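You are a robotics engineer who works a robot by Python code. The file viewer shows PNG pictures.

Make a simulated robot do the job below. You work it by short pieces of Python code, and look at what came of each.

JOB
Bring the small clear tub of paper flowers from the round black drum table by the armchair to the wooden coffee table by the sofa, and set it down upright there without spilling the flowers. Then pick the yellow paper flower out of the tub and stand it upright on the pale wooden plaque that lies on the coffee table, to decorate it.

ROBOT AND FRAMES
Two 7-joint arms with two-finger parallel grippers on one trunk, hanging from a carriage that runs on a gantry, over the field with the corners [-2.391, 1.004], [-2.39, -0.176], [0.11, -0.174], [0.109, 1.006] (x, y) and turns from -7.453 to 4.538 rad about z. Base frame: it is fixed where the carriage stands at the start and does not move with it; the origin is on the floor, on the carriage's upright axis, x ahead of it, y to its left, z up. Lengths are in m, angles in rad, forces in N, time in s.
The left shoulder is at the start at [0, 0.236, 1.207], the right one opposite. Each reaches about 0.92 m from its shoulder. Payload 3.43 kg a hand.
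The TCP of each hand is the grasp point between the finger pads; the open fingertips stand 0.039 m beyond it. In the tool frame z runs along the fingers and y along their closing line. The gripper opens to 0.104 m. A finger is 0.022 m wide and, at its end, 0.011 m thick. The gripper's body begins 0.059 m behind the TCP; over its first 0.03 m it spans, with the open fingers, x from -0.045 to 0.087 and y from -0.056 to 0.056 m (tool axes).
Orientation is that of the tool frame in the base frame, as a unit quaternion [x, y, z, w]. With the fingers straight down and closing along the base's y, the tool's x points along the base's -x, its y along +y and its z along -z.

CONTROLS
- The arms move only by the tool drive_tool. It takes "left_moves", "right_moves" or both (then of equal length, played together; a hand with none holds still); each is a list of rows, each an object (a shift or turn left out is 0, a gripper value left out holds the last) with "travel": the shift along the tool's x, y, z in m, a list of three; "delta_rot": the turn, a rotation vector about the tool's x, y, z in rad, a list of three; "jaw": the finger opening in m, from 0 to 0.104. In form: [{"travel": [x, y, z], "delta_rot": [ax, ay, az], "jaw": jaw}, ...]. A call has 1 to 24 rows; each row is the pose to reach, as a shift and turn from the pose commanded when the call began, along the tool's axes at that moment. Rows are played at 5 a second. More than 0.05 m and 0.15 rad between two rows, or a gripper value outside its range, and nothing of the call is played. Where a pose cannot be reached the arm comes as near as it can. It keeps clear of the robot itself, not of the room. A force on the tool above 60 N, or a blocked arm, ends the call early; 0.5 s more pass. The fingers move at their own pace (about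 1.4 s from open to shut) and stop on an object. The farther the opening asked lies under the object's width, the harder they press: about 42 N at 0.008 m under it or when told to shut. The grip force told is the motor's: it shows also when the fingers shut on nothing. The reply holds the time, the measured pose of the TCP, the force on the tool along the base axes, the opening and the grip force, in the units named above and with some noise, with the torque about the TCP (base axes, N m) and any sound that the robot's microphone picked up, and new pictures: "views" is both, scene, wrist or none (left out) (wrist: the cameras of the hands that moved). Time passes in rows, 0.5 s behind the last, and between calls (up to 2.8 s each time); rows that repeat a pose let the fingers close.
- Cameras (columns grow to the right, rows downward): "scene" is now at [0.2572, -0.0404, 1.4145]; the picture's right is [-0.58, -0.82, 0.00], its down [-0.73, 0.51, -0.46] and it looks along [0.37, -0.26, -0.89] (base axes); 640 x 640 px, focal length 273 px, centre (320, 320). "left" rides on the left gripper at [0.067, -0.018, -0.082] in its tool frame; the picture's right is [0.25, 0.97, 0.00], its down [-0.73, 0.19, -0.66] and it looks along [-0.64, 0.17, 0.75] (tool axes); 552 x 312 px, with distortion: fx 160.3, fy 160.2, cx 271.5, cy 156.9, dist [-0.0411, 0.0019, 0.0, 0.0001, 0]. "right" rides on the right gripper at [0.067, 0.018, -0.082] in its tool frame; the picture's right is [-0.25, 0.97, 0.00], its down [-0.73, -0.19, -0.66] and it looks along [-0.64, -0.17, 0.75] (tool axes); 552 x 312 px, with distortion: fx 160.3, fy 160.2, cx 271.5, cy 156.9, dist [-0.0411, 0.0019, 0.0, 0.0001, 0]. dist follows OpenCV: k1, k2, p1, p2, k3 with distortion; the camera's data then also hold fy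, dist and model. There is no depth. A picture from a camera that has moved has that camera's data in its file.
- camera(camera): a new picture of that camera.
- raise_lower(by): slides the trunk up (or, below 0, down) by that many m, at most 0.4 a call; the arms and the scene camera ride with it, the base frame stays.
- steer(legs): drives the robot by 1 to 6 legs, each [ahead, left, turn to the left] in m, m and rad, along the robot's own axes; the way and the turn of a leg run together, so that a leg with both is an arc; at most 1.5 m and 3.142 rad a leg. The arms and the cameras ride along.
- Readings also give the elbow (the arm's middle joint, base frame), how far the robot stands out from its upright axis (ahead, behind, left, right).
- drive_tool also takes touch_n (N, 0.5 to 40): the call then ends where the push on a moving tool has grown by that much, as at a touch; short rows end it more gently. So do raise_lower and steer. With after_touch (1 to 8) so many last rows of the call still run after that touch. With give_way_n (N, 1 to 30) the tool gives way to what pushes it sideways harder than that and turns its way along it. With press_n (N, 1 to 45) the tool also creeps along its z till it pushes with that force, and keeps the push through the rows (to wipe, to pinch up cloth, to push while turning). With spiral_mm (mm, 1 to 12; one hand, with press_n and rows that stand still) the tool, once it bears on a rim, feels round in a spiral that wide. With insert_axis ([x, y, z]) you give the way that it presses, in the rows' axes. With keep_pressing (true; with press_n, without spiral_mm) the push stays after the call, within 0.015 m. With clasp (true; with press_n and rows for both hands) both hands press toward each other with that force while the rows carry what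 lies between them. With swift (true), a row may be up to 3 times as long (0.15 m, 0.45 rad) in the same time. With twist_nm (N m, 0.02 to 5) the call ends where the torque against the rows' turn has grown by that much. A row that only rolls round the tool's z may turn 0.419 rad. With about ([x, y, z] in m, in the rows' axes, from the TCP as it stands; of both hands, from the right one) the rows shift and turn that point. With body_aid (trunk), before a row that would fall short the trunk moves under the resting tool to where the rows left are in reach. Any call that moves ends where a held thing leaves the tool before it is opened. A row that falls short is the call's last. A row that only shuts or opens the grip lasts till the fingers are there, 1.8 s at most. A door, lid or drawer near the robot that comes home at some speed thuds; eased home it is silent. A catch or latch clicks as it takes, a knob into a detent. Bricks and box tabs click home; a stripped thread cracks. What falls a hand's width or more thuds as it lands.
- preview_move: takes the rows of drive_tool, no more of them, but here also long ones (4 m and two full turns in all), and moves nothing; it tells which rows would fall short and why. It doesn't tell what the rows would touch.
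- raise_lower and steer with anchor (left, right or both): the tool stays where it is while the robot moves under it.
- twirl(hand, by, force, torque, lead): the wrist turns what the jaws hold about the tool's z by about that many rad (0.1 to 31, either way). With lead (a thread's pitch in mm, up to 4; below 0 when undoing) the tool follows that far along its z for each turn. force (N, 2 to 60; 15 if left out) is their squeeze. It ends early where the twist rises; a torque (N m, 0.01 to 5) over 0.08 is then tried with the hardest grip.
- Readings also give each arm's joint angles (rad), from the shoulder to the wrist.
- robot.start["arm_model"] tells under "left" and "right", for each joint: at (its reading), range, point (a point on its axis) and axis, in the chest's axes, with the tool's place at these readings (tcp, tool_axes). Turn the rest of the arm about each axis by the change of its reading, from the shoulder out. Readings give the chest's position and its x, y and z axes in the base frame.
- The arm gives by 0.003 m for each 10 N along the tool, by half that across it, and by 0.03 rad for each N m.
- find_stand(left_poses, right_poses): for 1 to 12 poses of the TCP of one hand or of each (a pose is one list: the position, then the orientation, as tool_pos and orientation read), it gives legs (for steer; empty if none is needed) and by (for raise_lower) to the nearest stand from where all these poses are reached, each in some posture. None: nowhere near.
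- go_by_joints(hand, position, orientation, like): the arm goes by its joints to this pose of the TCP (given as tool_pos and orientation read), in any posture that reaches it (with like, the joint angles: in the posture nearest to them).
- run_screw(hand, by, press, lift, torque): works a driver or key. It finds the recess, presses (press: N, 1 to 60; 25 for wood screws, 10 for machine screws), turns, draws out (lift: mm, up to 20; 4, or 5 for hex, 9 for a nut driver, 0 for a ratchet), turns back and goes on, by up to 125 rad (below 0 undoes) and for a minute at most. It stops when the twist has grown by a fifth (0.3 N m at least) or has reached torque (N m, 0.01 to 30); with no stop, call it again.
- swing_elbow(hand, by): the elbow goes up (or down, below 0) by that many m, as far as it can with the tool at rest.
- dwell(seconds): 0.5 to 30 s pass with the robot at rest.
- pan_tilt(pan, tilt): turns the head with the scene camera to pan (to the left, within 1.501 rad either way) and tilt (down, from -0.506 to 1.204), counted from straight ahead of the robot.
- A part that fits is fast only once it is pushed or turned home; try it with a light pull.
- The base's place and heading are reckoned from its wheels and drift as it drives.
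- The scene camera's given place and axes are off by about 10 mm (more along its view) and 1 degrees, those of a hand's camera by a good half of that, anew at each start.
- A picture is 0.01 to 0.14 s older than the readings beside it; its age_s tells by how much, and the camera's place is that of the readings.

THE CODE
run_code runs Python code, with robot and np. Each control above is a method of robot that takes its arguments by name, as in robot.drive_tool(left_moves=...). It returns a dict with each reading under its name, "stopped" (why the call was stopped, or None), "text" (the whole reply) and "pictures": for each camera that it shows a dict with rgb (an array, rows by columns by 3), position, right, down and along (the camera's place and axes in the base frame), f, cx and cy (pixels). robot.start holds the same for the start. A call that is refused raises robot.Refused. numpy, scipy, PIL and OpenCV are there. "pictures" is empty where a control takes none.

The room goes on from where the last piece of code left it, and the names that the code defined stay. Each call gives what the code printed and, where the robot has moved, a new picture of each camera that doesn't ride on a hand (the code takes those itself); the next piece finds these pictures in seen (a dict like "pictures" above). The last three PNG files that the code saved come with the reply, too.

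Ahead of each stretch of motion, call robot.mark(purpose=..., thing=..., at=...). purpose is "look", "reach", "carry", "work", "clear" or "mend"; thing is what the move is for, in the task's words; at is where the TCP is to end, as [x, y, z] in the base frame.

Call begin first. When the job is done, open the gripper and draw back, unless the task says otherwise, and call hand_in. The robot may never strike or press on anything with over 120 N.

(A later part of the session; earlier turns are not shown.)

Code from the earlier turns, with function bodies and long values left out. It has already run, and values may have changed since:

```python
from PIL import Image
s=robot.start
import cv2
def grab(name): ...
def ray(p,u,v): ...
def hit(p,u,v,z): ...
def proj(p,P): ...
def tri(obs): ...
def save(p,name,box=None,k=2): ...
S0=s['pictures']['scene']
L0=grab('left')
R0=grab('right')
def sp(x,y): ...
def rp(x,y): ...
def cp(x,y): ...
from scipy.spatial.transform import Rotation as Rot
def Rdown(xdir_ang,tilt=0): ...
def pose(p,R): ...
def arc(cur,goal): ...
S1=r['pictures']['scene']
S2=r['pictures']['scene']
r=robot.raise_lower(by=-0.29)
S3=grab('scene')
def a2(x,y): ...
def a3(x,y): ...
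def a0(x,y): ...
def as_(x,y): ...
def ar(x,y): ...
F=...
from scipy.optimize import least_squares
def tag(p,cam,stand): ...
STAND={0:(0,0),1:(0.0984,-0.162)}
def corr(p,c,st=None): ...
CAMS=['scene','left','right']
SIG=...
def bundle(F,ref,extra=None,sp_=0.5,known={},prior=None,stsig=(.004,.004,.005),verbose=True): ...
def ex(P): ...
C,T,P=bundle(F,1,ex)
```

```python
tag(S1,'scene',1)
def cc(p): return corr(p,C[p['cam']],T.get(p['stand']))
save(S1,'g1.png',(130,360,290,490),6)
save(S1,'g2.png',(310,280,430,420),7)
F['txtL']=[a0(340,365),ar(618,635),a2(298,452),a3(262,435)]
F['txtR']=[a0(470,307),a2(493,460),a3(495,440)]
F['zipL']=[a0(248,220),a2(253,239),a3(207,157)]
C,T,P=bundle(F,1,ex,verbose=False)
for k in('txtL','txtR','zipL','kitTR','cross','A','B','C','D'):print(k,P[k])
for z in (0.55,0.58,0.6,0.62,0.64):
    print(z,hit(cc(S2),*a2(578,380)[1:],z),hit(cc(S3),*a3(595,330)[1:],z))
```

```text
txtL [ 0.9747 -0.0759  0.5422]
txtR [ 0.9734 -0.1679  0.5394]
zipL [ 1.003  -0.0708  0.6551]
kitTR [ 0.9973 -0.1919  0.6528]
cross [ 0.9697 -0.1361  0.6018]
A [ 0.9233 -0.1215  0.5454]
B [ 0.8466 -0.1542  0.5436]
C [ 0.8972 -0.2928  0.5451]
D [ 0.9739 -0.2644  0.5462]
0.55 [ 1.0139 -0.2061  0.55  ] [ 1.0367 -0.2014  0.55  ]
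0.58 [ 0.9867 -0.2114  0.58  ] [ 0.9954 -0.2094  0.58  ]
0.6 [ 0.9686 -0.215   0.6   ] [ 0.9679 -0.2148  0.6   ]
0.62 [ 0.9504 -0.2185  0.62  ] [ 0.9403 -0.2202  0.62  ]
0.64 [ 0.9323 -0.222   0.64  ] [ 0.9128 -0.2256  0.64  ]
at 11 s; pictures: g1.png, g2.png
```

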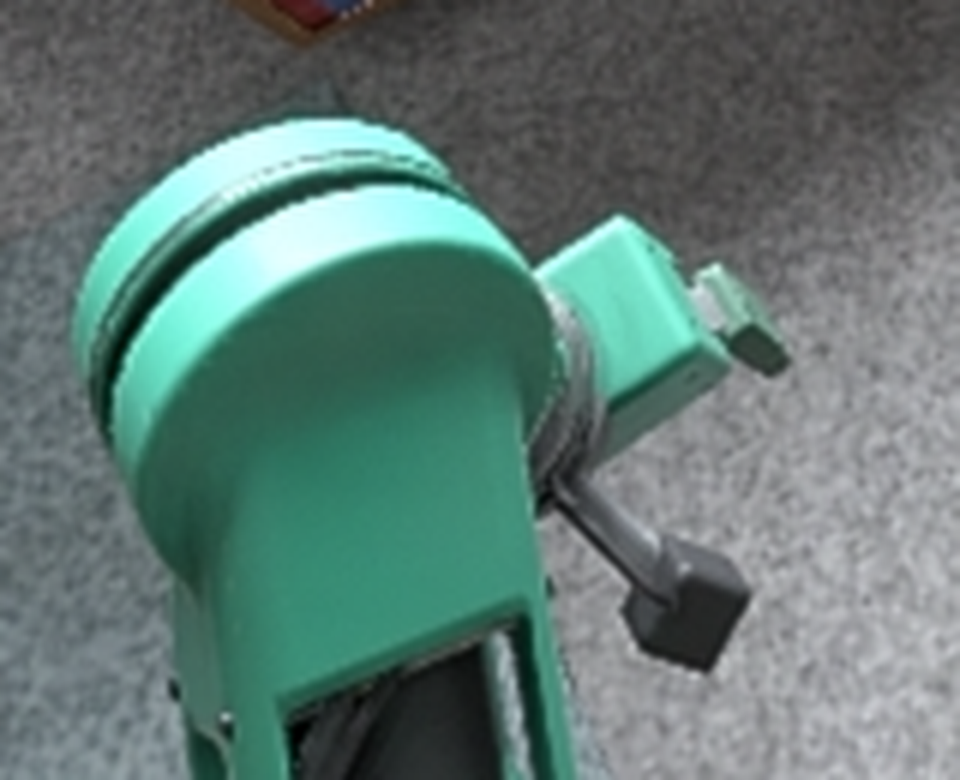

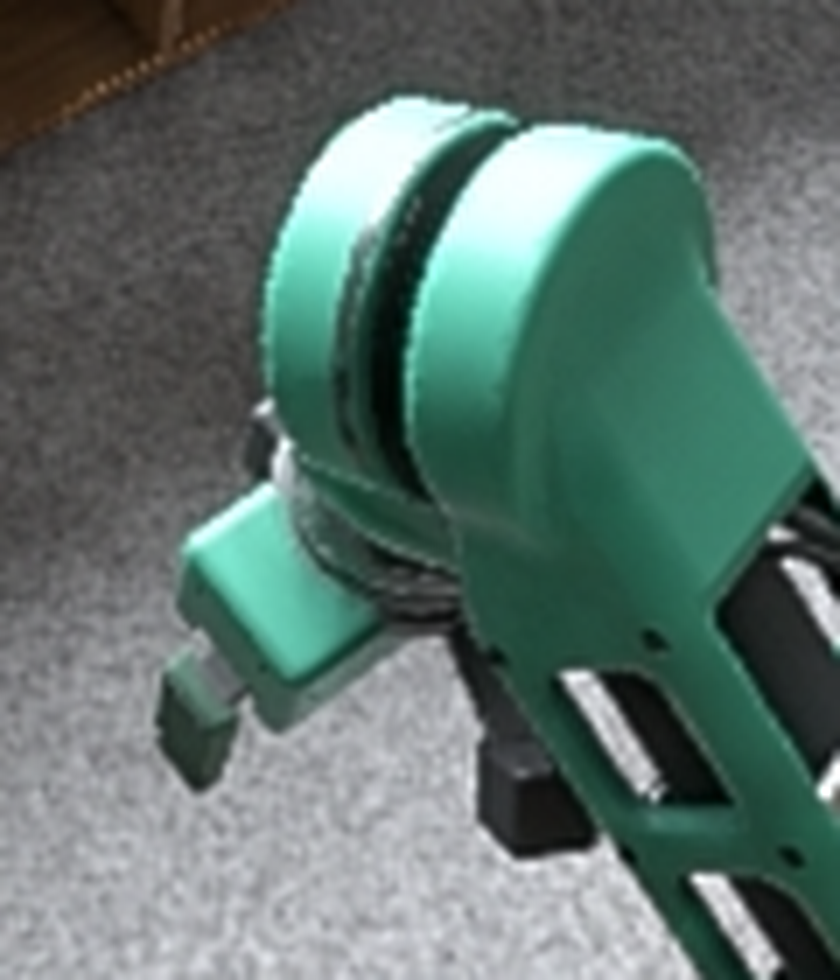

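```python
from scipy.spatial.transform import Slerp
from scipy.interpolate import CubicSpline
last=r
def cur(h,r=None):
    r=r or last
    return np.array(r[h+'_tool_pos']),Rot.from_quat(r[h+'_orientation'])
def rows_from(p0,R0_,poses):
    out=[]
    for p,R,j in poses:
        row={'travel':[float(a) for a in R0_.inv().apply(np.array(p)-p0)],'delta_rot':[float(a) for a in (R0_.inv()*R).as_rotvec()]}
        if j is not None: row['jaw']=float(j)
        out.append(row)
    return out
def prof(n,a=0.25):
    t=np.linspace(0,1,2001);v=np.clip(np.minimum(t,1-t)/a,0,1);v=v*v*(3-2*v)*0.5+v*0.5
    c=np.cumsum(v);c/=c[-1];return np.interp(np.arange(1,n+1)/n,t,c)
def bez(pts,n,R0_,R1,j0=None,j1=None,a=0.25,rspan=(0,1)):
    from scipy.special import comb
    pts=np.array(pts,float);k=len(pts)-1;t=np.linspace(0,1,400)
    B=sum(comb(k,i)*((1-t)**(k-i)*t**i)[:,None]*pts[i] for i in range(k+1))
    L=np.r_[0,np.cumsum(np.linalg.norm(np.diff(B,axis=0),axis=1))];L=L/L[-1] if L[-1]>0 else t
    sl=Slerp([0,1],Rot.concatenate([R0_,R1]));out=[]
    for u in prof(n,a):
        w=float(np.clip((u-rspan[0])/(rspan[1]-rspan[0]),0,1))
        out.append((np.array([np.interp(u,L,B[:,i]) for i in range(3)]),sl(w),None if j1 is None else j1))
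    return out
def chk(p0,R0_,ps):
    P_=np.array([p0]+[q[0] for q in ps]);Rs=[R0_]+[q[1] for q in ps]
    print('max step',np.linalg.norm(np.diff(P_,axis=0),axis=1).max(),max((Rs[i].inv()*Rs[i+1]).magnitude() for i in range(len(ps))))
def brief(r,h='left'):
    print('t',r['time_s'],'stop',r['stopped'],'pos',r[h+'_tool_pos'],'q',r[h+'_orientation'],'F',r[h+'_contact_force'],'M',r[h+'_moment'],'open',r[h+'_opening'],'grip',r[h+'_grip_force'],'j',r[h+'_joint angles'],'elbow',r[h+'_elbow'])
ang=np.radians(109.5)
Rg=Rdown(ang,np.radians(20));print(Rg.as_matrix())
ax=np.array([-np.cos(ang),-np.sin(ang),0]);nn=np.array([-ax[1],ax[0],0]);print(ax,nn)
cen=np.array([0.910,-0.208,0])
G=cen+0.044*ax+[0,0,0.558]
Pre=G-0.105*Rg.as_matrix()[:,2];print(G,Pre)
p0,R0_=cur('left')
ps=bez([p0,[0.35,-0.64,0.70],[0.80,-0.55,0.74],Pre],24,R0_,Rg,a=0.2);chk(p0,R0_,ps)
print(np.array([q[0] for q in ps]))
rows=rows_from(p0,R0_,ps)
print(robot.preview_move(left_moves=rows)['text'])
print(robot.preview_move(left_moves=rows_from(p0,R0_,ps[1::2]+[(G,Rg,None)]))['text'])
```

```text
[[-0.3137  0.9426 -0.1142]
 [ 0.8858  0.3338  0.3224]
 [ 0.342   0.     -0.9397]]
[ 0.3338 -0.9426  0.    ] [0.9426 0.3338 0.    ]
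[ 0.9247 -0.2495  0.558 ] [ 0.9367 -0.2833  0.6567]
max step 0.04632798008131298 0.022883309381755614
[[ 0.2052 -0.5532  0.5207]
 [ 0.2131 -0.5574  0.5298]
 [ 0.2295 -0.5647  0.5464]
 [ 0.2561 -0.5732  0.5689]
 [ 0.2923 -0.5803  0.5934]
 [ 0.3328 -0.584   0.6155]
 [ 0.3751 -0.5844  0.6344]
 [ 0.4185 -0.5817  0.6503]
 [ 0.4626 -0.5762  0.6636]
 [ 0.5068 -0.568   0.6745]
 [ 0.551  -0.5572  0.6832]
 [ 0.5949 -0.5439  0.6898]
 [ 0.6382 -0.5282  0.6945]
 [ 0.6807 -0.5099  0.6973]
 [ 0.7221 -0.4891  0.6982]
 [ 0.762  -0.4656  0.6972]
 [ 0.8001 -0.4393  0.6944]
 [ 0.8358 -0.4103  0.6896]
 [ 0.8688 -0.3784  0.6829]
 [ 0.8971 -0.3454  0.6747]
 [ 0.9172 -0.317   0.6668]
 [ 0.9294 -0.2968  0.6608]
 [ 0.9352 -0.2861  0.6575]
 [ 0.9367 -0.2833  0.6567]]
left hand would fall short: row 9, 10, 11, 12, 13, 14, 15, 16, 17, 18, 19, 20, 21 (row 9: joint 3, 6 at its end (1 is at the shoulder); short by 0.035 m and 0.017 rad; another posture of the arm reaches the last pose; with body_aid the robot looks for a place from which the rows are in reach)
left hand would fall short: row 5, 6, 7, 8, 9, 10, 11 (row 5: joint 3, 6 at its end (1 is at the shoulder); short by 0.081 m and 0.035 rad; another posture of the arm reaches the last pose; with body_aid the robot looks for a place from which the rows are in reach)
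at 11 s; pictures: scene
```

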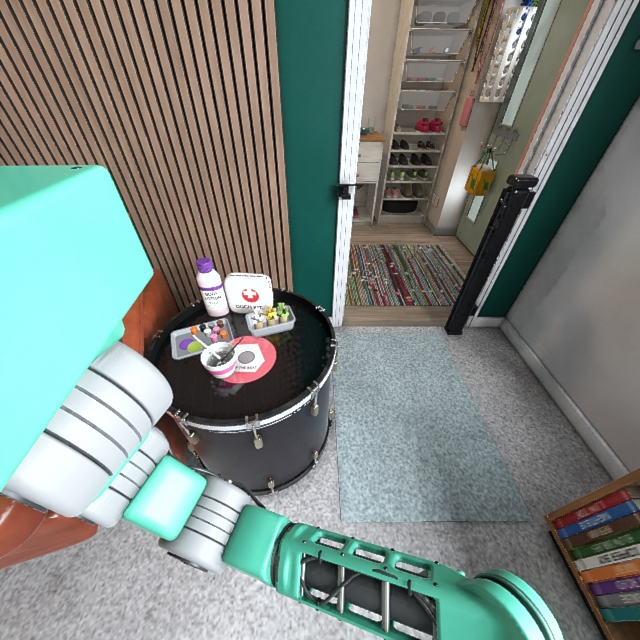

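```python
AM=s['arm_model']
def fk(h,q,chest=None,pts=False):
    m=AM[h];R=np.eye(3);t=np.zeros(3);Ps=[]
    for i in range(7):
        a=np.array(m['axis'][i]);a=a/np.linalg.norm(a);p=np.array(m['point'][i])
        Ps.append(R@p+t)
        Ri=Rot.from_rotvec(a*(q[i]-m['at'][i])).as_matrix()
        t=R@(p-Ri@p)+t;R=R@Ri
    P_=R@np.array(m['tcp'])+t;M=R@np.array(m['tool_axes']).T
    if chest is not None:
        cpos,cR=chest;P_=cpos+cR@P_;M=cR@M;Ps=[cpos+cR@x for x in Ps]
    return (P_,M,Ps) if pts else (P_,M)
def chest_of(r): return np.array(r['chest position']),np.array(r['chest axes']).T
def chest_at(x,y,th,z): return np.array([x,y,z]),Rot.from_rotvec([0,0,th]).as_matrix()
def ik(h,p,R,q0,chest,w=0.003):
    rg=np.array(AM[h]['range']);lo,hi=rg[:,0]+.02,rg[:,1]-.02;q0=np.clip(q0,lo+1e-6,hi-1e-6)
    def f(q):
        P_,M=fk(h,q,chest);return np.r_[P_-p,0.3*(Rot.from_matrix(M)*R.inv()).as_rotvec(),w*(q-q0)]
    o=least_squares(f,q0,bounds=(lo,hi));e=f(o.x)
    return o.x,np.linalg.norm(e[:3]),np.linalg.norm(e[3:6])/.3
ch=chest_of(last);q=np.array(last['left_joint angles'])
print(fk('left',q,ch),cur('left')[0])
def follow(h,ps,q,ch,every=1):
    for i,(p,R,_) in enumerate(ps):
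        q,e1,e2=ik(h,p,R,q,ch)
        if i%every==0 or i==len(ps)-1: print(i+1,np.round(p,3),np.round(q,2),round(e1,3),round(e2,3),'elbow',np.round(fk(h,q,ch,True)[2][3],3))
    return q
follow('left',ps+[(G,Rg,None)],q,ch,2)
```

```text
(array([ 0.2049, -0.5518,  0.5182]), array([[-0.0733,  0.9973, -0.0001],
       [ 0.9973,  0.0733, -0.0005],
       [-0.0005, -0.0002, -1.    ]])) [ 0.2032 -0.552   0.5183]
1 [ 0.205 -0.553  0.521] [-0.38 -0.36  0.9   1.36  0.94 -2.44  1.32] 0.0 0.0 elbow [ 0.316 -0.202  0.649]
3 [ 0.229 -0.565  0.546] [-0.31 -0.35  0.98  1.31  1.04 -2.56  1.36] 0.0 0.0 elbow [ 0.317 -0.214  0.659]
5 [ 0.292 -0.58   0.593] [-0.16 -0.37  1.21  1.16  1.23 -2.77  1.42] 0.0 0.0 elbow [ 0.326 -0.232  0.688]
7 [ 0.375 -0.584  0.634] [ 0.03 -0.42  1.54  0.85  1.29 -2.84  1.32] 0.0 0.0 elbow [ 0.344 -0.242  0.735]
9 [ 0.463 -0.576  0.664] [ 0.22 -0.34  1.64  0.66  1.27 -2.84  1.15] 0.01 0.025 elbow [ 0.366 -0.254  0.76 ]
11 [ 0.551 -0.557  0.683] [ 0.4  -0.16  1.64  0.46  1.24 -2.84  0.98] 0.02 0.034 elbow [ 0.397 -0.27   0.782]
13 [ 0.638 -0.528  0.695] [ 0.57  0.07  1.64  0.18  1.2  -2.84  0.82] 0.013 0.01 elbow [ 0.434 -0.279  0.817]
15 [ 0.722 -0.489  0.698] [ 0.73  0.24  1.56  0.06  1.15 -2.84  0.68] 0.0 0.0 elbow [ 0.469 -0.277  0.836]
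17 [ 0.8   -0.439  0.694] [ 0.88  0.43  1.29  0.12  1.1  -2.84  0.54] 0.0 0.0 elbow [ 0.514 -0.276  0.835]
19 [ 0.869 -0.378  0.683] [ 1.01  0.61  0.97  0.25  1.   -2.79  0.37] 0.0 0.0 elbow [ 0.559 -0.265  0.826]
21 [ 0.917 -0.317  0.667] [ 1.13  0.75  0.69  0.36  0.87 -2.7   0.18] 0.0 0.0 elbow [ 0.591 -0.247  0.818]
23 [ 0.935 -0.286  0.658] [ 1.18  0.81  0.57  0.4   0.79 -2.63  0.09] 0.0 0.0 elbow [ 0.603 -0.236  0.816]
25 [ 0.925 -0.249  0.558] [ 1.23  0.65  0.47  0.56  0.61 -2.4  -0.11] 0.0 0.0 elbow [ 0.585 -0.217  0.755]
at 11 s; pictures: none, as the robot has not moved
```

```python
ps=bez([p0,[0.40,-0.72,0.57],[0.84,-0.60,0.67],Pre],24,R0_,Rg,a=0.18);chk(p0,R0_,ps)
follow('left',ps,q,ch,2)
rows=rows_from(p0,R0_,ps)
t=robot.preview_move(left_moves=rows)['text'];print(t)
```

```text
max step 0.0463363030556877 0.022325179884639616
1 [ 0.206 -0.554  0.519] [-0.38 -0.35  0.89  1.36  0.94 -2.44  1.31] 0.0 0.0 elbow [ 0.316 -0.203  0.648]
3 [ 0.24  -0.578  0.528] [-0.28 -0.29  0.9   1.29  0.98 -2.49  1.27] 0.0 0.0 elbow [ 0.318 -0.222  0.654]
5 [ 0.316 -0.612  0.547] [-0.1  -0.17  0.92  1.17  1.07 -2.59  1.2 ] 0.0 0.0 elbow [ 0.331 -0.256  0.667]
7 [ 0.405 -0.627  0.568] [ 0.08 -0.07  0.95  1.04  1.16 -2.7   1.14] 0.0 0.0 elbow [ 0.355 -0.283  0.685]
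9 [ 0.495 -0.624  0.588] [ 0.25  0.04  0.98  0.9   1.23 -2.81  1.08] 0.0 0.0 elbow [ 0.386 -0.302  0.706]
11 [ 0.584 -0.607  0.607] [ 0.41  0.15  1.02  0.73  1.24 -2.84  0.97] 0.0 0.0 elbow [ 0.422 -0.313  0.732]
13 [ 0.67  -0.575  0.624] [ 0.57  0.29  1.01  0.58  1.2  -2.84  0.83] 0.0 0.0 elbow [ 0.46  -0.317  0.757]
15 [ 0.749 -0.53   0.639] [ 0.71  0.44  0.92  0.49  1.16 -2.84  0.69] 0.0 0.0 elbow [ 0.5   -0.313  0.777]
17 [ 0.82  -0.472  0.65 ] [ 0.85  0.6   0.77  0.48  1.11 -2.84  0.56] 0.0 0.0 elbow [ 0.539 -0.301  0.791]
19 [ 0.88  -0.401  0.656] [ 0.99  0.73  0.59  0.51  1.04 -2.83  0.42] 0.0 0.0 elbow [ 0.574 -0.28   0.797]
21 [ 0.921 -0.326  0.658] [ 1.12  0.82  0.45  0.57  0.95 -2.79  0.27] 0.0 0.0 elbow [ 0.598 -0.253  0.798]
23 [ 0.936 -0.287  0.657] [ 1.18  0.85  0.39  0.6   0.91 -2.77  0.19] 0.0 0.0 elbow [ 0.606 -0.237  0.796]
24 [ 0.937 -0.283  0.657] [ 1.18  0.85  0.38  0.6   0.9  -2.77  0.19] 0.0 0.0 elbow [ 0.607 -0.236  0.796]
every row is in reach
at 11 s; pictures: scene
```

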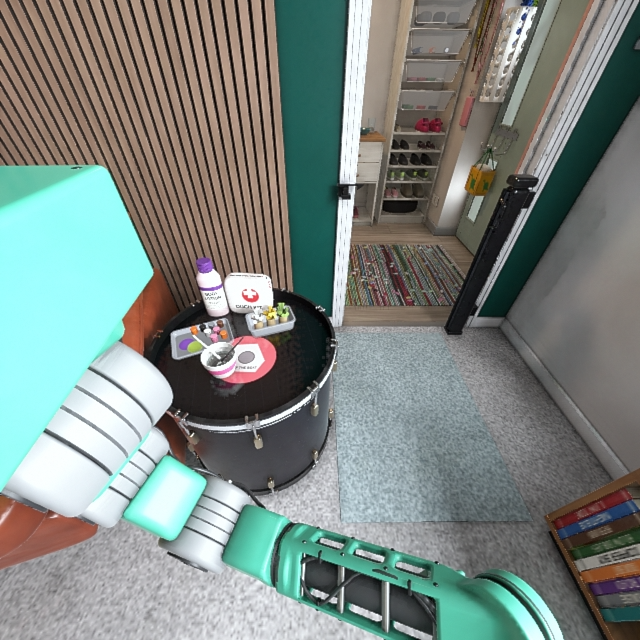

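```python
robot.mark(purpose='reach',thing='small clear tub of paper flowers',at=[float(a) for a in G])
last=robot.drive_tool(left_moves=rows,views='both');brief(last)
L1=tag(last['pictures']['left'],'left',1);S4=tag(last['pictures']['scene'],'scene',1)
save(L1,'l.png',k=2.5)
save(S4,'s.png',(210,200,370,360),6)
```

```text
t 15.7 stop None pos [0.938, -0.2828, 0.6553] q [0.568, 0.805, 0.099, -0.14] F [-0.1, 0.5, -0.1] M [-0.01, 0.0, -0.02] open 0.104 grip 0.0 j [1.185, 0.82, 0.552, 0.393, 0.75, -2.578, 0.047] elbow [0.6038, -0.2353, 0.8215]
at 16 s; pictures: scene, l.png, s.png
```

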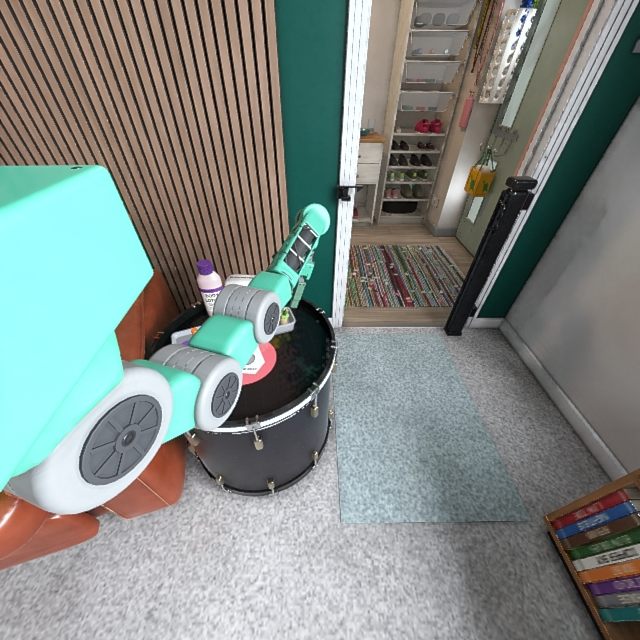

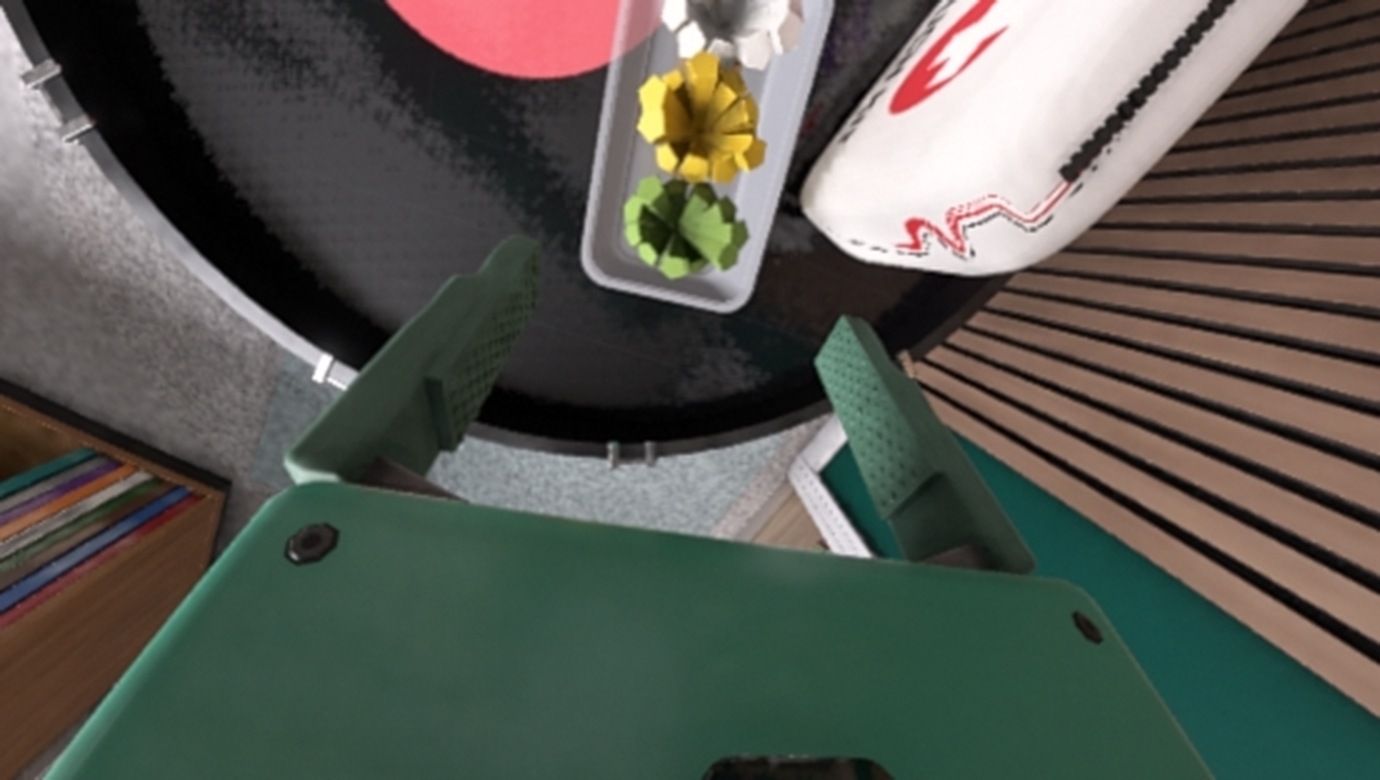

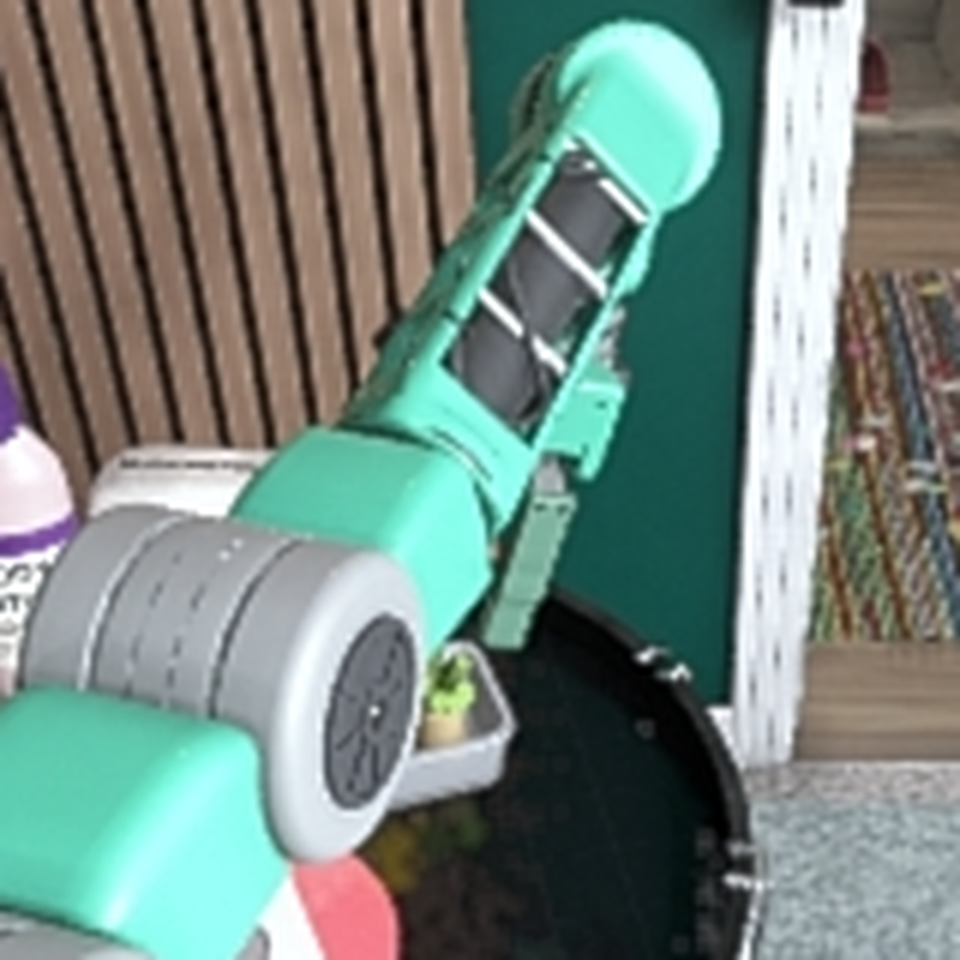

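```python
def overlay(p,name,pts,box,k,colors=None,lines=()):
    im=Image.fromarray(p['rgb']).crop(box);im=im.resize((int(im.width*k),int(im.height*k)),Image.BICUBIC);a=np.array(im)
    f=lambda X:(proj(p,X)+.5-box[:2])*k
    if len(pts):
        for u,v in f(np.array(pts)): cv2.circle(a,(int(u),int(v)),3,(255,0,0),-1)
    for l in lines:
        l=np.array(l);d=np.concatenate([np.linspace(l[i],l[i+1],12) for i in range(len(l)-1)])
        cv2.polylines(a,[f(d).astype(np.int32)],False,(0,255,255),1)
    Image.fromarray(a).save(name)
pL1,RL1=cur('left')
tips=[pL1+RL1.apply([x,y,0.039]) for x in(-.011,.011) for y in(-.052,.052)]
overlay(L1,'l.png',tips+[P[k] for k in('C','D','green','yellow')],(180,0,360,170),6)
print(proj(L1,tips))
print(RL1.inv().apply(L1['position']-pL1),[RL1.inv().apply(L1[k]) for k in('right','down','along')])
```

```text
[[209.2046 121.7697]
 [320.879  146.3202]
 [209.589   97.0438]
 [332.0579 126.9775]]
[ 0.0669 -0.0176 -0.0831] [array([ 0.2543,  0.9672, -0.0008]), array([-0.7289,  0.191 , -0.6573]), array([-0.6357,  0.1677,  0.7536])]
at 16 s; pictures: l.png
```

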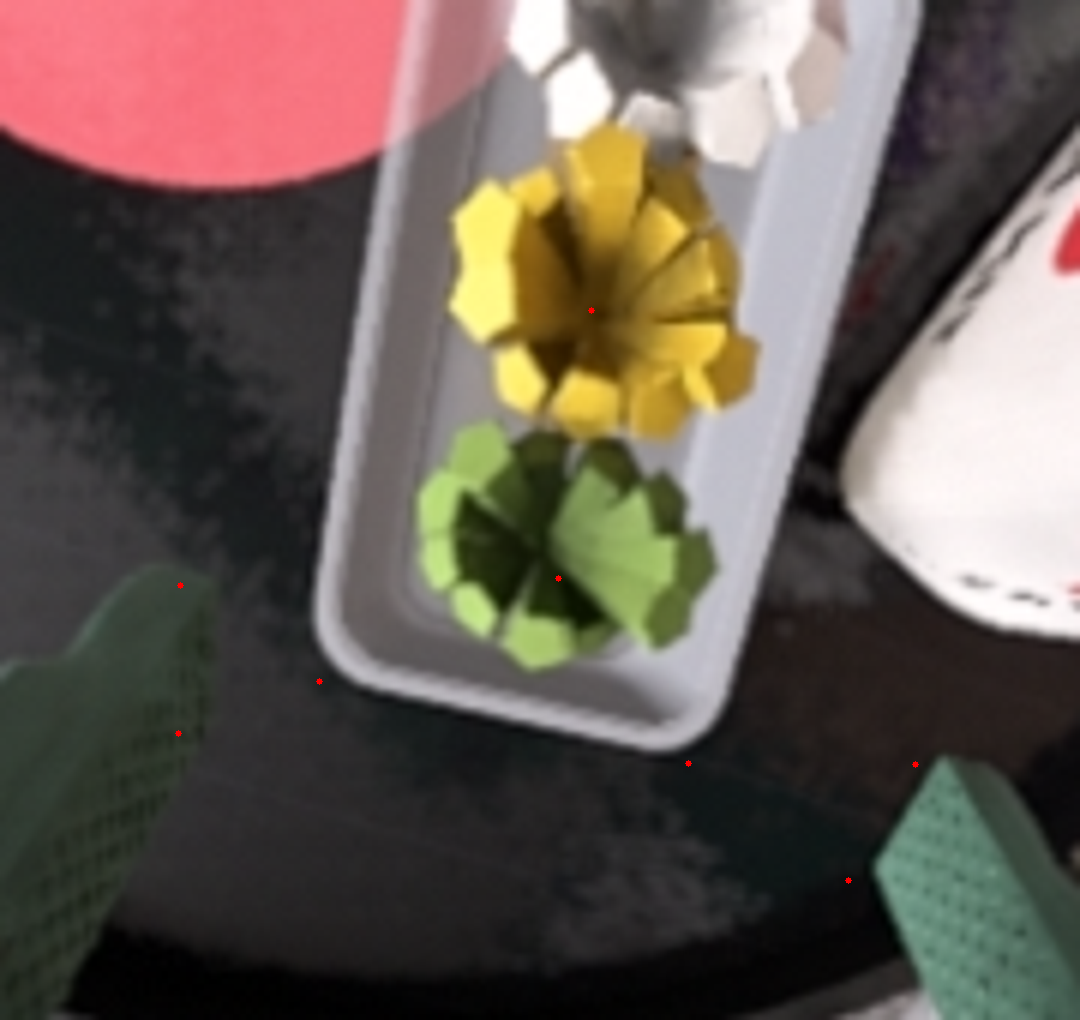

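```python
def l1(x,y): return (L1,180+x/6-.5,y/6-.5)
pL1=np.array(L1['position'])-RL1.apply([0.067,-0.018,-0.082])
pL1=cur('left')[0]
def tp(x,y,z=0.039): return pL1+RL1.apply([x,y,z])
known=dict(t1=(tp(.011,.052),[l1(942,757)]),t2=(tp(-.011,.052),[l1(876,867)]),t3=(tp(.011,-.052),[l1(211,578)]),t4=(tp(-.011,-.052),[l1(207,717)]),
  s1=(tp(0,-.063),[(S4,210+503/6-.5,200+648/6-.5)]))
F2={k:list(v) for k,v in F.items()}
F2['C'].append(l1(335,660));F2['D'].append(l1(695,730));F2['green'].append(l1(562,545));F2['yellow'].append(l1(600,285))
F2['C'].append((S4,210+513/6-.5,200+728/6-.5))
C,T,P=bundle(F2,1,ex,known=known)
L1c=cc(L1)
print([ (proj(L1c,known[k][0])[0]-known[k][1][0][1:]).round(1) for k in('t1','t2','t3','t4')],proj(cc(S4),known['s1'][0])-known['s1'][1][0][1:])
for z in (0.54,0.545,0.55):
    E=[hit(L1c,*l1(*q)[1:],z) for q in((408,10),(317,590),(920,30),(732,680),(400,697),(620,747))]
    print(z,[np.round([(e-cen)@ax,(e-cen)@nn],4) for e in E])
```

```text
cost 28.040001065951337 {'scene': array([-0.0016,  0.0132, -0.0067,  0.    ,  0.0072,  0.0049]), 'left': array([-0.0023, -0.0034,  0.0012, -0.0035,  0.0014, -0.0004]), 'right': array([ 0.    , -0.0009, -0.002 ,  0.0005,  0.0001,  0.0009])} {0: array([-0.0023, -0.002 ,  0.0021]), 1: None}
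centre [ 0.7652 -0.1471  0.5025] sd [0.0028 0.0016 0.0038] [(-0.6, 0.5), (-0.1, -0.0), (0.2, -0.0), (0.3, 0.0)]
hexR [ 0.7528 -0.2048  0.5023] sd [0.0028 0.0015 0.0038] [(0.1, -0.4), (-0.0, 0.3), (-0.0, 0.1), (-0.3, 0.2)]
hexT [ 0.8235 -0.1712  0.5024] sd [0.0029 0.0014 0.0038] [(-0.1, 0.2), (-0.2, 0.3), (-0.0, 0.2), (0.0, -0.1)]
cross [ 0.9659 -0.1346  0.599 ] sd [0.0039 0.0015 0.004 ] [(-0.1, 0.6), (0.1, 0.1), (0.3, -0.1), (0.1, -0.2)]
A [ 0.9193 -0.1201  0.5429] sd [0.0024 0.0016 0.003 ] [(-0.1, 0.4), (0.7, -0.4), (0.4, -0.2), (0.5, -0.2)]
B [ 0.843  -0.1529  0.5411] sd [0.0028 0.0016 0.0035] [(1.0, -0.6), (-0.2, -0.3), (-0.5, 0.1), (-0.6, -0.6)]
C [ 0.8949 -0.2912  0.5423] sd [0.0009 0.0009 0.0027] [(0.3, -0.5), (-0.1, -0.2), (-0.2, -0.5), (-0.2, -0.2), (-0.0, -0.1), (0.1, 0.5)]
D [ 0.969  -0.2617  0.5441] sd [0.0014 0.0009 0.0034] [(-0.4, 0.0), (-0.1, 0.1), (-0.2, 0.5), (-0.1, 0.2)]
green [ 0.9214 -0.247   0.5641] sd [0.0008 0.0008 0.0029] [(0.3, -0.0), (0.1, 0.0), (-0.1, -0.2), (-0.2, 0.1), (0.0, 0.0)]
yellow [ 0.9035 -0.2086  0.5664] sd [0.0008 0.001  0.0026] [(-0.0, 0.0), (0.1, 0.0), (0.1, 0.2), (0.3, -0.1), (0.1, -0.1)]
brush [ 0.7559 -0.1543  0.5982] sd [0.0033 0.0016 0.0039] [(0.3, 0.2), (0.2, -0.0), (-0.0, -0.6), (0.1, 0.1)]
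orange [ 0.8501 -0.0581  0.5258] sd [0.0041 0.0021 0.0055] [(0.1, -0.5), (-0.3, -0.2), (-0.0, 0.4)]
kitTR [ 0.9936 -0.1903  0.6497] sd [0.0053 0.0017 0.005 ] [(-0.4, -0.0), (1.0, 0.9), (-0.3, -0.4)]
txtL [ 0.971  -0.0744  0.5392] sd [0.0042 0.0019 0.0045] [(-0.1, 0.1), (-0.6, 0.1), (-0.2, -0.1), (-0.1, 0.1)]
txtR [ 0.9697 -0.1663  0.5363] sd [0.0051 0.0017 0.0058] [(0.2, -0.5), (-0.3, -0.2), (-0.1, 0.5)]
zipL [ 0.9995 -0.0694  0.6517] sd [0.0047 0.002  0.0047] [(-0.1, 0.6), (0.4, 0.1), (0.0, -0.5)]
[array([-0. , -0.7]), array([-0.5,  0.4]), array([ 0.2, -0.7]), array([0. , 0.9])] [[0.3142 0.0988]]
0.54 [array([-0.0413, -0.0489]), array([ 0.0605, -0.0482]), array([-0.065 ,  0.0429]), array([0.0579, 0.0437]), array([ 0.0783, -0.0272]), array([0.0781, 0.023 ])]
0.545 [array([-0.0393, -0.0482]), array([ 0.0602, -0.0475]), array([-0.0624,  0.0414]), array([0.0576, 0.0423]), array([ 0.0776, -0.0271]), array([0.0773, 0.022 ])]
0.55 [array([-0.0372, -0.0475]), array([ 0.0599, -0.0468]), array([-0.0598,  0.04  ]), array([0.0574, 0.0408]), array([ 0.0769, -0.0269]), array([0.0766, 0.0211])]
at 16 s; pictures: none, as the robot has not moved
```

```python
def sn(X): X=np.array(X);return np.round([(X-cen)@ax,(X-cen)@nn,X[2]],4)
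for q_ in((842,490),(880,555),(940,605),(1010,632),(900,360),(1000,220)):
    print(q_,[sn(hit(L1c,*l1(*q_)[1:],z)) for z in(0.51,0.53,0.56,0.6)])
G=cen+0.049*ax-0.003*nn+[0,0,0.557]
def finger(Gp,R,sg,op=0.104):
    o=op/2;L=[]
    for z,th in((0.039,.011),(0.0,.014),(-0.05,.018)):
        L.append([Gp+R.apply([x,sg*y,z]) for x,y in((-.011,o),(.011,o),(.011,o+th),(-.011,o+th),(-.011,o))])
    return L
overlay(L1c,'l.png',[G],(190,0,410,170),5,lines=finger(G,Rg,1)+finger(G,Rg,-1))
for l in finger(G,Rg,1): print([sn(x) for x in l[:4]])
```

```text
(842, 490) [array([0.0101, 0.0653, 0.51  ]), array([0.0131, 0.0584, 0.53  ]), array([0.0176, 0.0481, 0.56  ]), array([0.0235, 0.0343, 0.6   ])]
(880, 555) [array([0.0216, 0.0797, 0.51  ]), array([0.0237, 0.0717, 0.53  ]), array([0.0267, 0.0596, 0.56  ]), array([0.0309, 0.0435, 0.6   ])]
(940, 605) [array([0.0289, 0.0993, 0.51  ]), array([0.0303, 0.0897, 0.53  ]), array([0.0325, 0.0752, 0.56  ]), array([0.0355, 0.056 , 0.6   ])]
(1010, 632) [array([0.0304, 0.1203, 0.51  ]), array([0.0317, 0.1089, 0.53  ]), array([0.0337, 0.0919, 0.56  ]), array([0.0364, 0.0693, 0.6   ])]
(900, 360) [array([-0.0199,  0.0693,  0.51  ]), array([-0.0145,  0.0621,  0.53  ]), array([-0.0064,  0.0513,  0.56  ]), array([0.0045, 0.0369, 0.6   ])]
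(1000, 220) [array([-0.0529,  0.082 ,  0.51  ]), array([-0.0448,  0.0738,  0.53  ]), array([-0.0326,  0.0614,  0.56  ]), array([-0.0165,  0.045 ,  0.6   ])]
[array([0.046 , 0.049 , 0.5166]), array([0.0253, 0.049 , 0.5241]), array([0.0253, 0.06  , 0.5241]), array([0.046 , 0.06  , 0.5166])]
[array([0.0593, 0.049 , 0.5532]), array([0.0387, 0.049 , 0.5608]), array([0.0387, 0.063 , 0.5608]), array([0.0593, 0.063 , 0.5532])]
[array([0.0764, 0.049 , 0.6002]), array([0.0558, 0.049 , 0.6077]), array([0.0558, 0.067 , 0.6077]), array([0.0764, 0.067 , 0.6002])]
at 16 s; pictures: l.png
```

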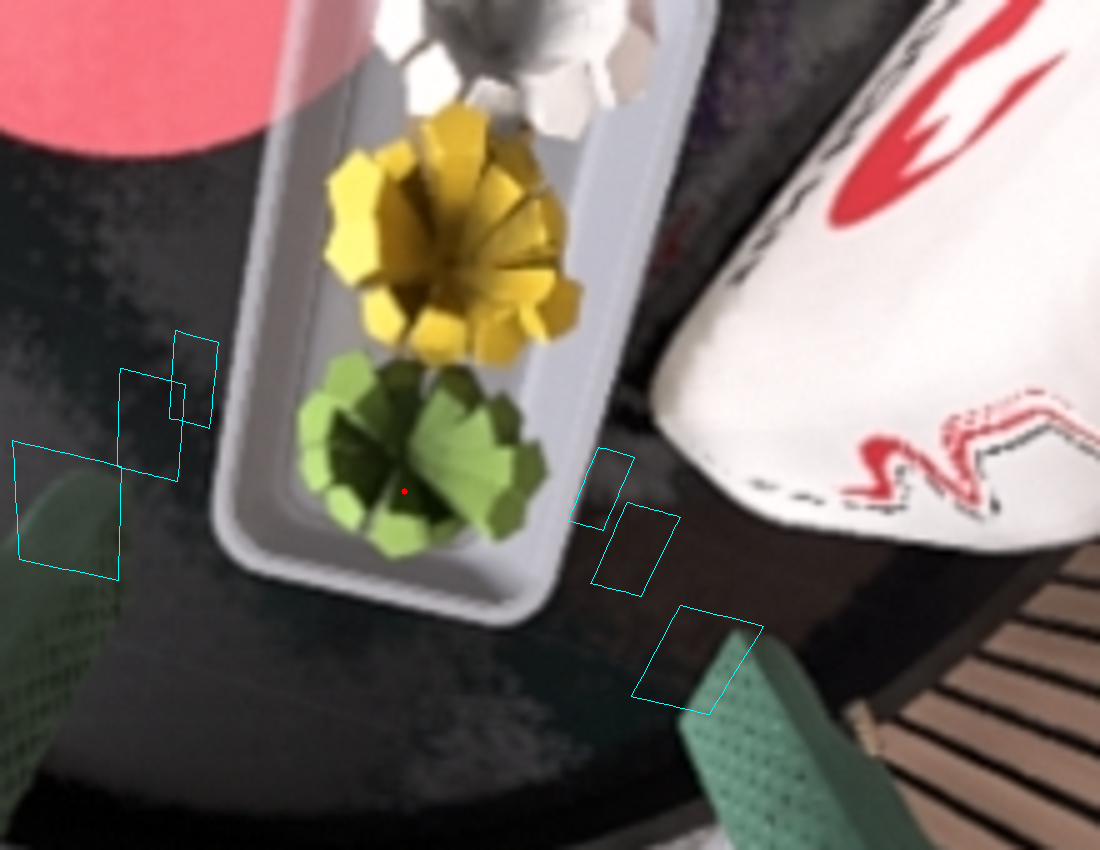

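```python
p0,R0_=cur('left')
zt=Rg.as_matrix()[:,2]
ps=bez([p0,G-0.065*zt,G-0.04*zt,G],10,R0_,Rg,a=0.4);chk(p0,R0_,ps)
robot.mark(purpose='reach',thing='small clear tub of paper flowers',at=[float(a) for a in G])
last=robot.drive_tool(left_moves=rows_from(p0,R0_,ps),views='both');brief(last);print(G)
L2=tag(last['pictures']['left'],'left',1);S5=tag(last['pictures']['scene'],'scene',1)
save(L2,'l.png',k=2.5)
save(S5,'s.png',(230,260,330,360),9)
```

```text
max step 0.01721211615511135 0.0007807165235246545
t 18.2 stop None pos [0.9221, -0.2554, 0.5554] q [0.57, 0.803, 0.104, -0.142] F [0.3, 0.1, -0.7] M [-0.01, 0.02, 0.02] open 0.104 grip 0.1 j [1.215, 0.646, 0.475, 0.539, 0.581, -2.36, -0.126] elbow [0.5816, -0.2163, 0.7612]
[ 0.9235 -0.2552  0.557 ]
at 18 s; pictures: scene, l.png, s.png
```

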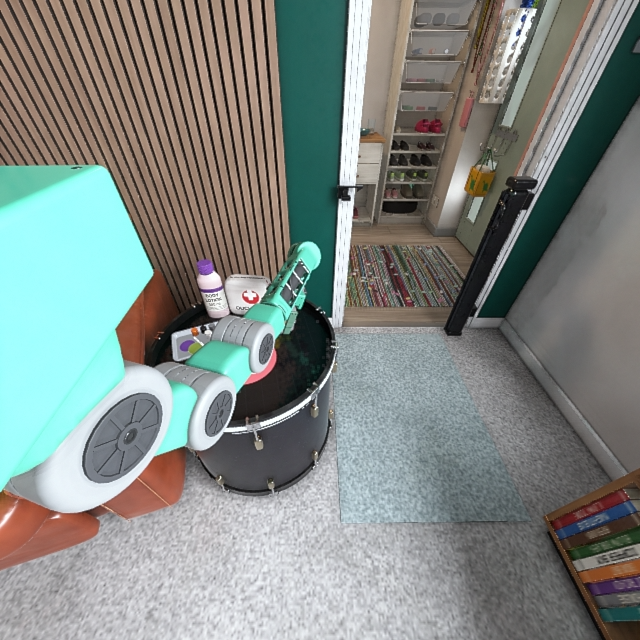

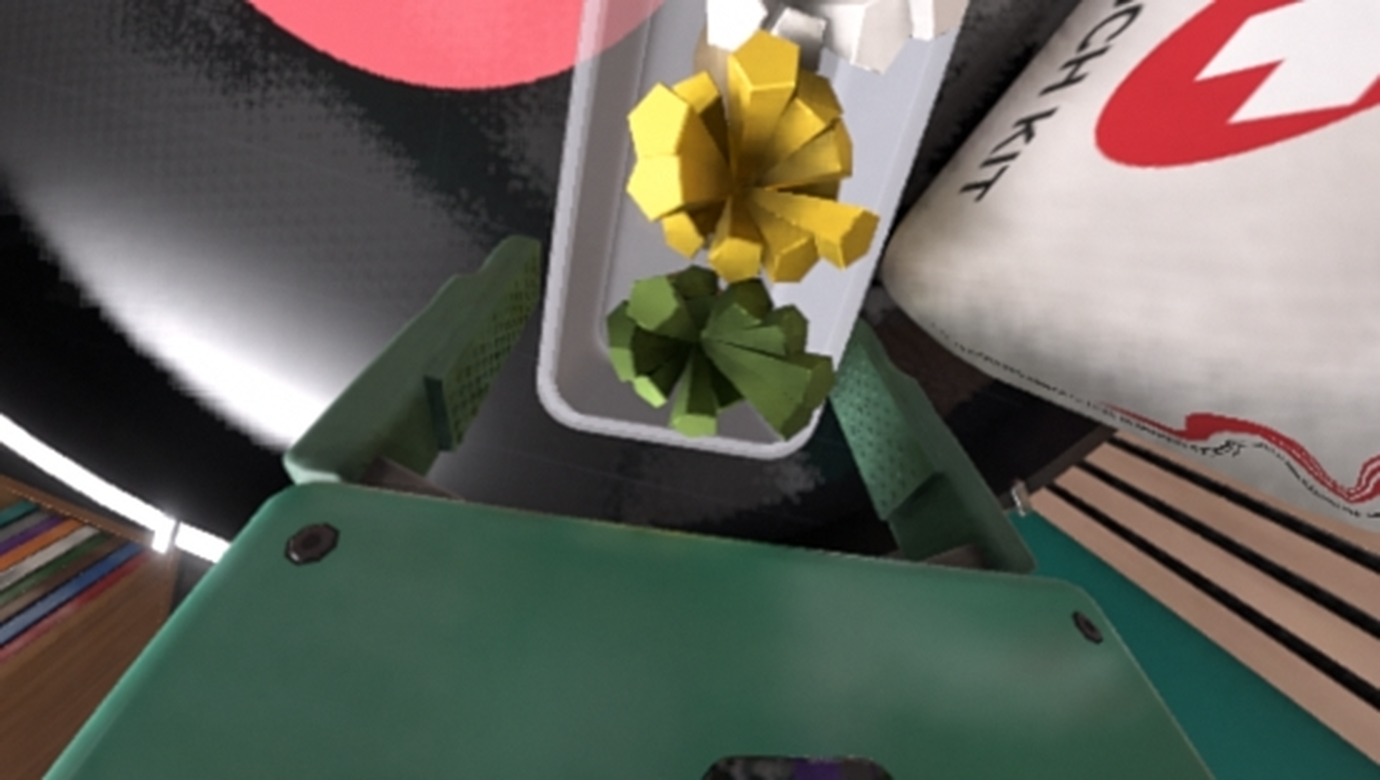

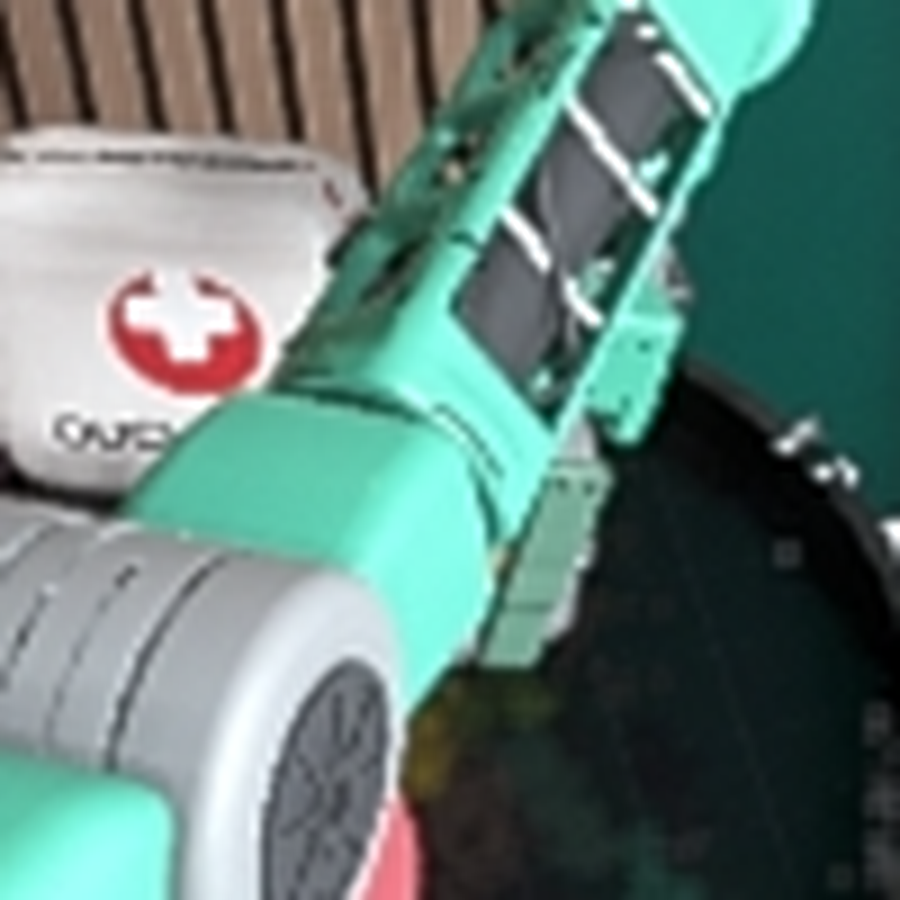

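```python
L2c=cc(L2)
def l2(x,y): return (L2c,x/2.5-.5,y/2.5-.5)
def l1c(x,y): return (L1c,*l1(x,y)[1:])
for n_,o in dict(C=[l1c(335,660),l2(549,412)],D=[l1c(695,730),l2(803,448)],
   ypetTop=[l1c(603,155),l2(762,60)],ypetL1=[l1c(485,225),l2(662,120)],ypetL2=[l1c(482,300),l2(655,185)],ypetR=[l1c(700,390),l2(855,235)],ybot=[l1c(585,400),l2(738,258)],ycen=[l1c(605,312),l2(742,193)],gcen=[l1c(553,545),l2(700,340)]).items():
    X,e=tri(o);print(n_,sn(X),e)
for z in (0.538,0.543,0.548):
    print(z,[sn(hit(*l2(*q),z)) for q in((582,10),(538,370),(965,10),(830,400),(620,437),(750,458))],[sn(hit(*l1c(*q),z))[:2] for q in((317,590),(732,680),(400,697))])
print(sn(cur('left')[0]))
```

```text
C [ 0.0738 -0.0427  0.5393] [array([-0.3, -0.1]), array([0.5, 0.1])]
D [0.0691 0.0385 0.5448] [array([ 0.9, -0.4]), array([-1.5,  0.6])]
ypetTop [-0.0162 -0.011   0.576 ] [array([0. , 0.3]), array([-0. , -0.6])]
ypetL1 [ 0.0013 -0.0258  0.5912] [array([ 0.6, -0.5]), array([-1.5,  1.2])]
ypetL2 [ 0.0073 -0.0247  0.5738] [array([ 0.4, -0. ]), array([-0.8,  0.1])]
ypetR [0.0094 0.0135 0.5786] [array([ 1.4, -2.6]), array([-3.5,  5. ])]
ybot [ 0.0164 -0.0043  0.5679] [array([ 0.2, -0.1]), array([-0.5,  0.3])]
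ycen [ 0.0017 -0.0046  0.5604] [array([-0.8,  0.8]), array([ 1.6, -1.4])]
gcen [ 0.0405 -0.0026  0.5433] [array([-0.2,  0.1]), array([ 0.4, -0.1])]
0.538 [array([-0.0298, -0.0489,  0.538 ]), array([ 0.0611, -0.0481,  0.538 ]), array([-0.0572,  0.0436,  0.538 ]), array([0.0523, 0.0464, 0.538 ]), array([ 0.079 , -0.0197,  0.538 ]), array([0.0787, 0.0259, 0.538 ])] [array([ 0.0606, -0.0484]), array([0.058 , 0.0443]), array([ 0.0786, -0.0273])]
0.543 [array([-0.0278, -0.0479,  0.543 ]), array([ 0.0592, -0.0471,  0.543 ]), array([-0.0541,  0.0407,  0.543 ]), array([0.0508, 0.0434, 0.543 ]), array([ 0.0763, -0.0199,  0.543 ]), array([0.0761, 0.0237, 0.543 ])] [array([ 0.0603, -0.0478]), array([0.0577, 0.0429]), array([ 0.0779, -0.0271])]
0.548 [array([-0.0259, -0.0469,  0.548 ]), array([ 0.0573, -0.0461,  0.548 ]), array([-0.051 ,  0.0378,  0.548 ]), array([0.0493, 0.0404, 0.548 ]), array([ 0.0737, -0.0201,  0.548 ]), array([0.0735, 0.0216, 0.548 ])] [array([ 0.06  , -0.0471]), array([0.0575, 0.0414]), array([ 0.0772, -0.0269])]
[ 0.0487 -0.0044  0.5554]
at 18 s; pictures: none, as the robot has not moved
```

```python
p0,R0_=cur('left')
G2=p0+0.002*nn
last=robot.drive_tool(left_moves=rows_from(p0,R0_,[(G2,R0_,0.095),(G2,R0_,0.089),(G2,R0_,0.085)]),views='wrist');brief(last)
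L3=tag(last['pictures']['left'],'left',1);save(L3,'l.png',k=2.5)
```

```text
t 19.1 stop None pos [0.9246, -0.2536, 0.5571] q [0.57, 0.803, 0.103, -0.143] F [0.2, 0.1, -0.3] M [0.0, -0.04, -0.02] open 0.0856 grip 0.8 j [1.216, 0.665, 0.463, 0.531, 0.574, -2.349, -0.133] elbow [0.5846, -0.2185, 0.7634]
at 19 s; pictures: scene, l.png
```

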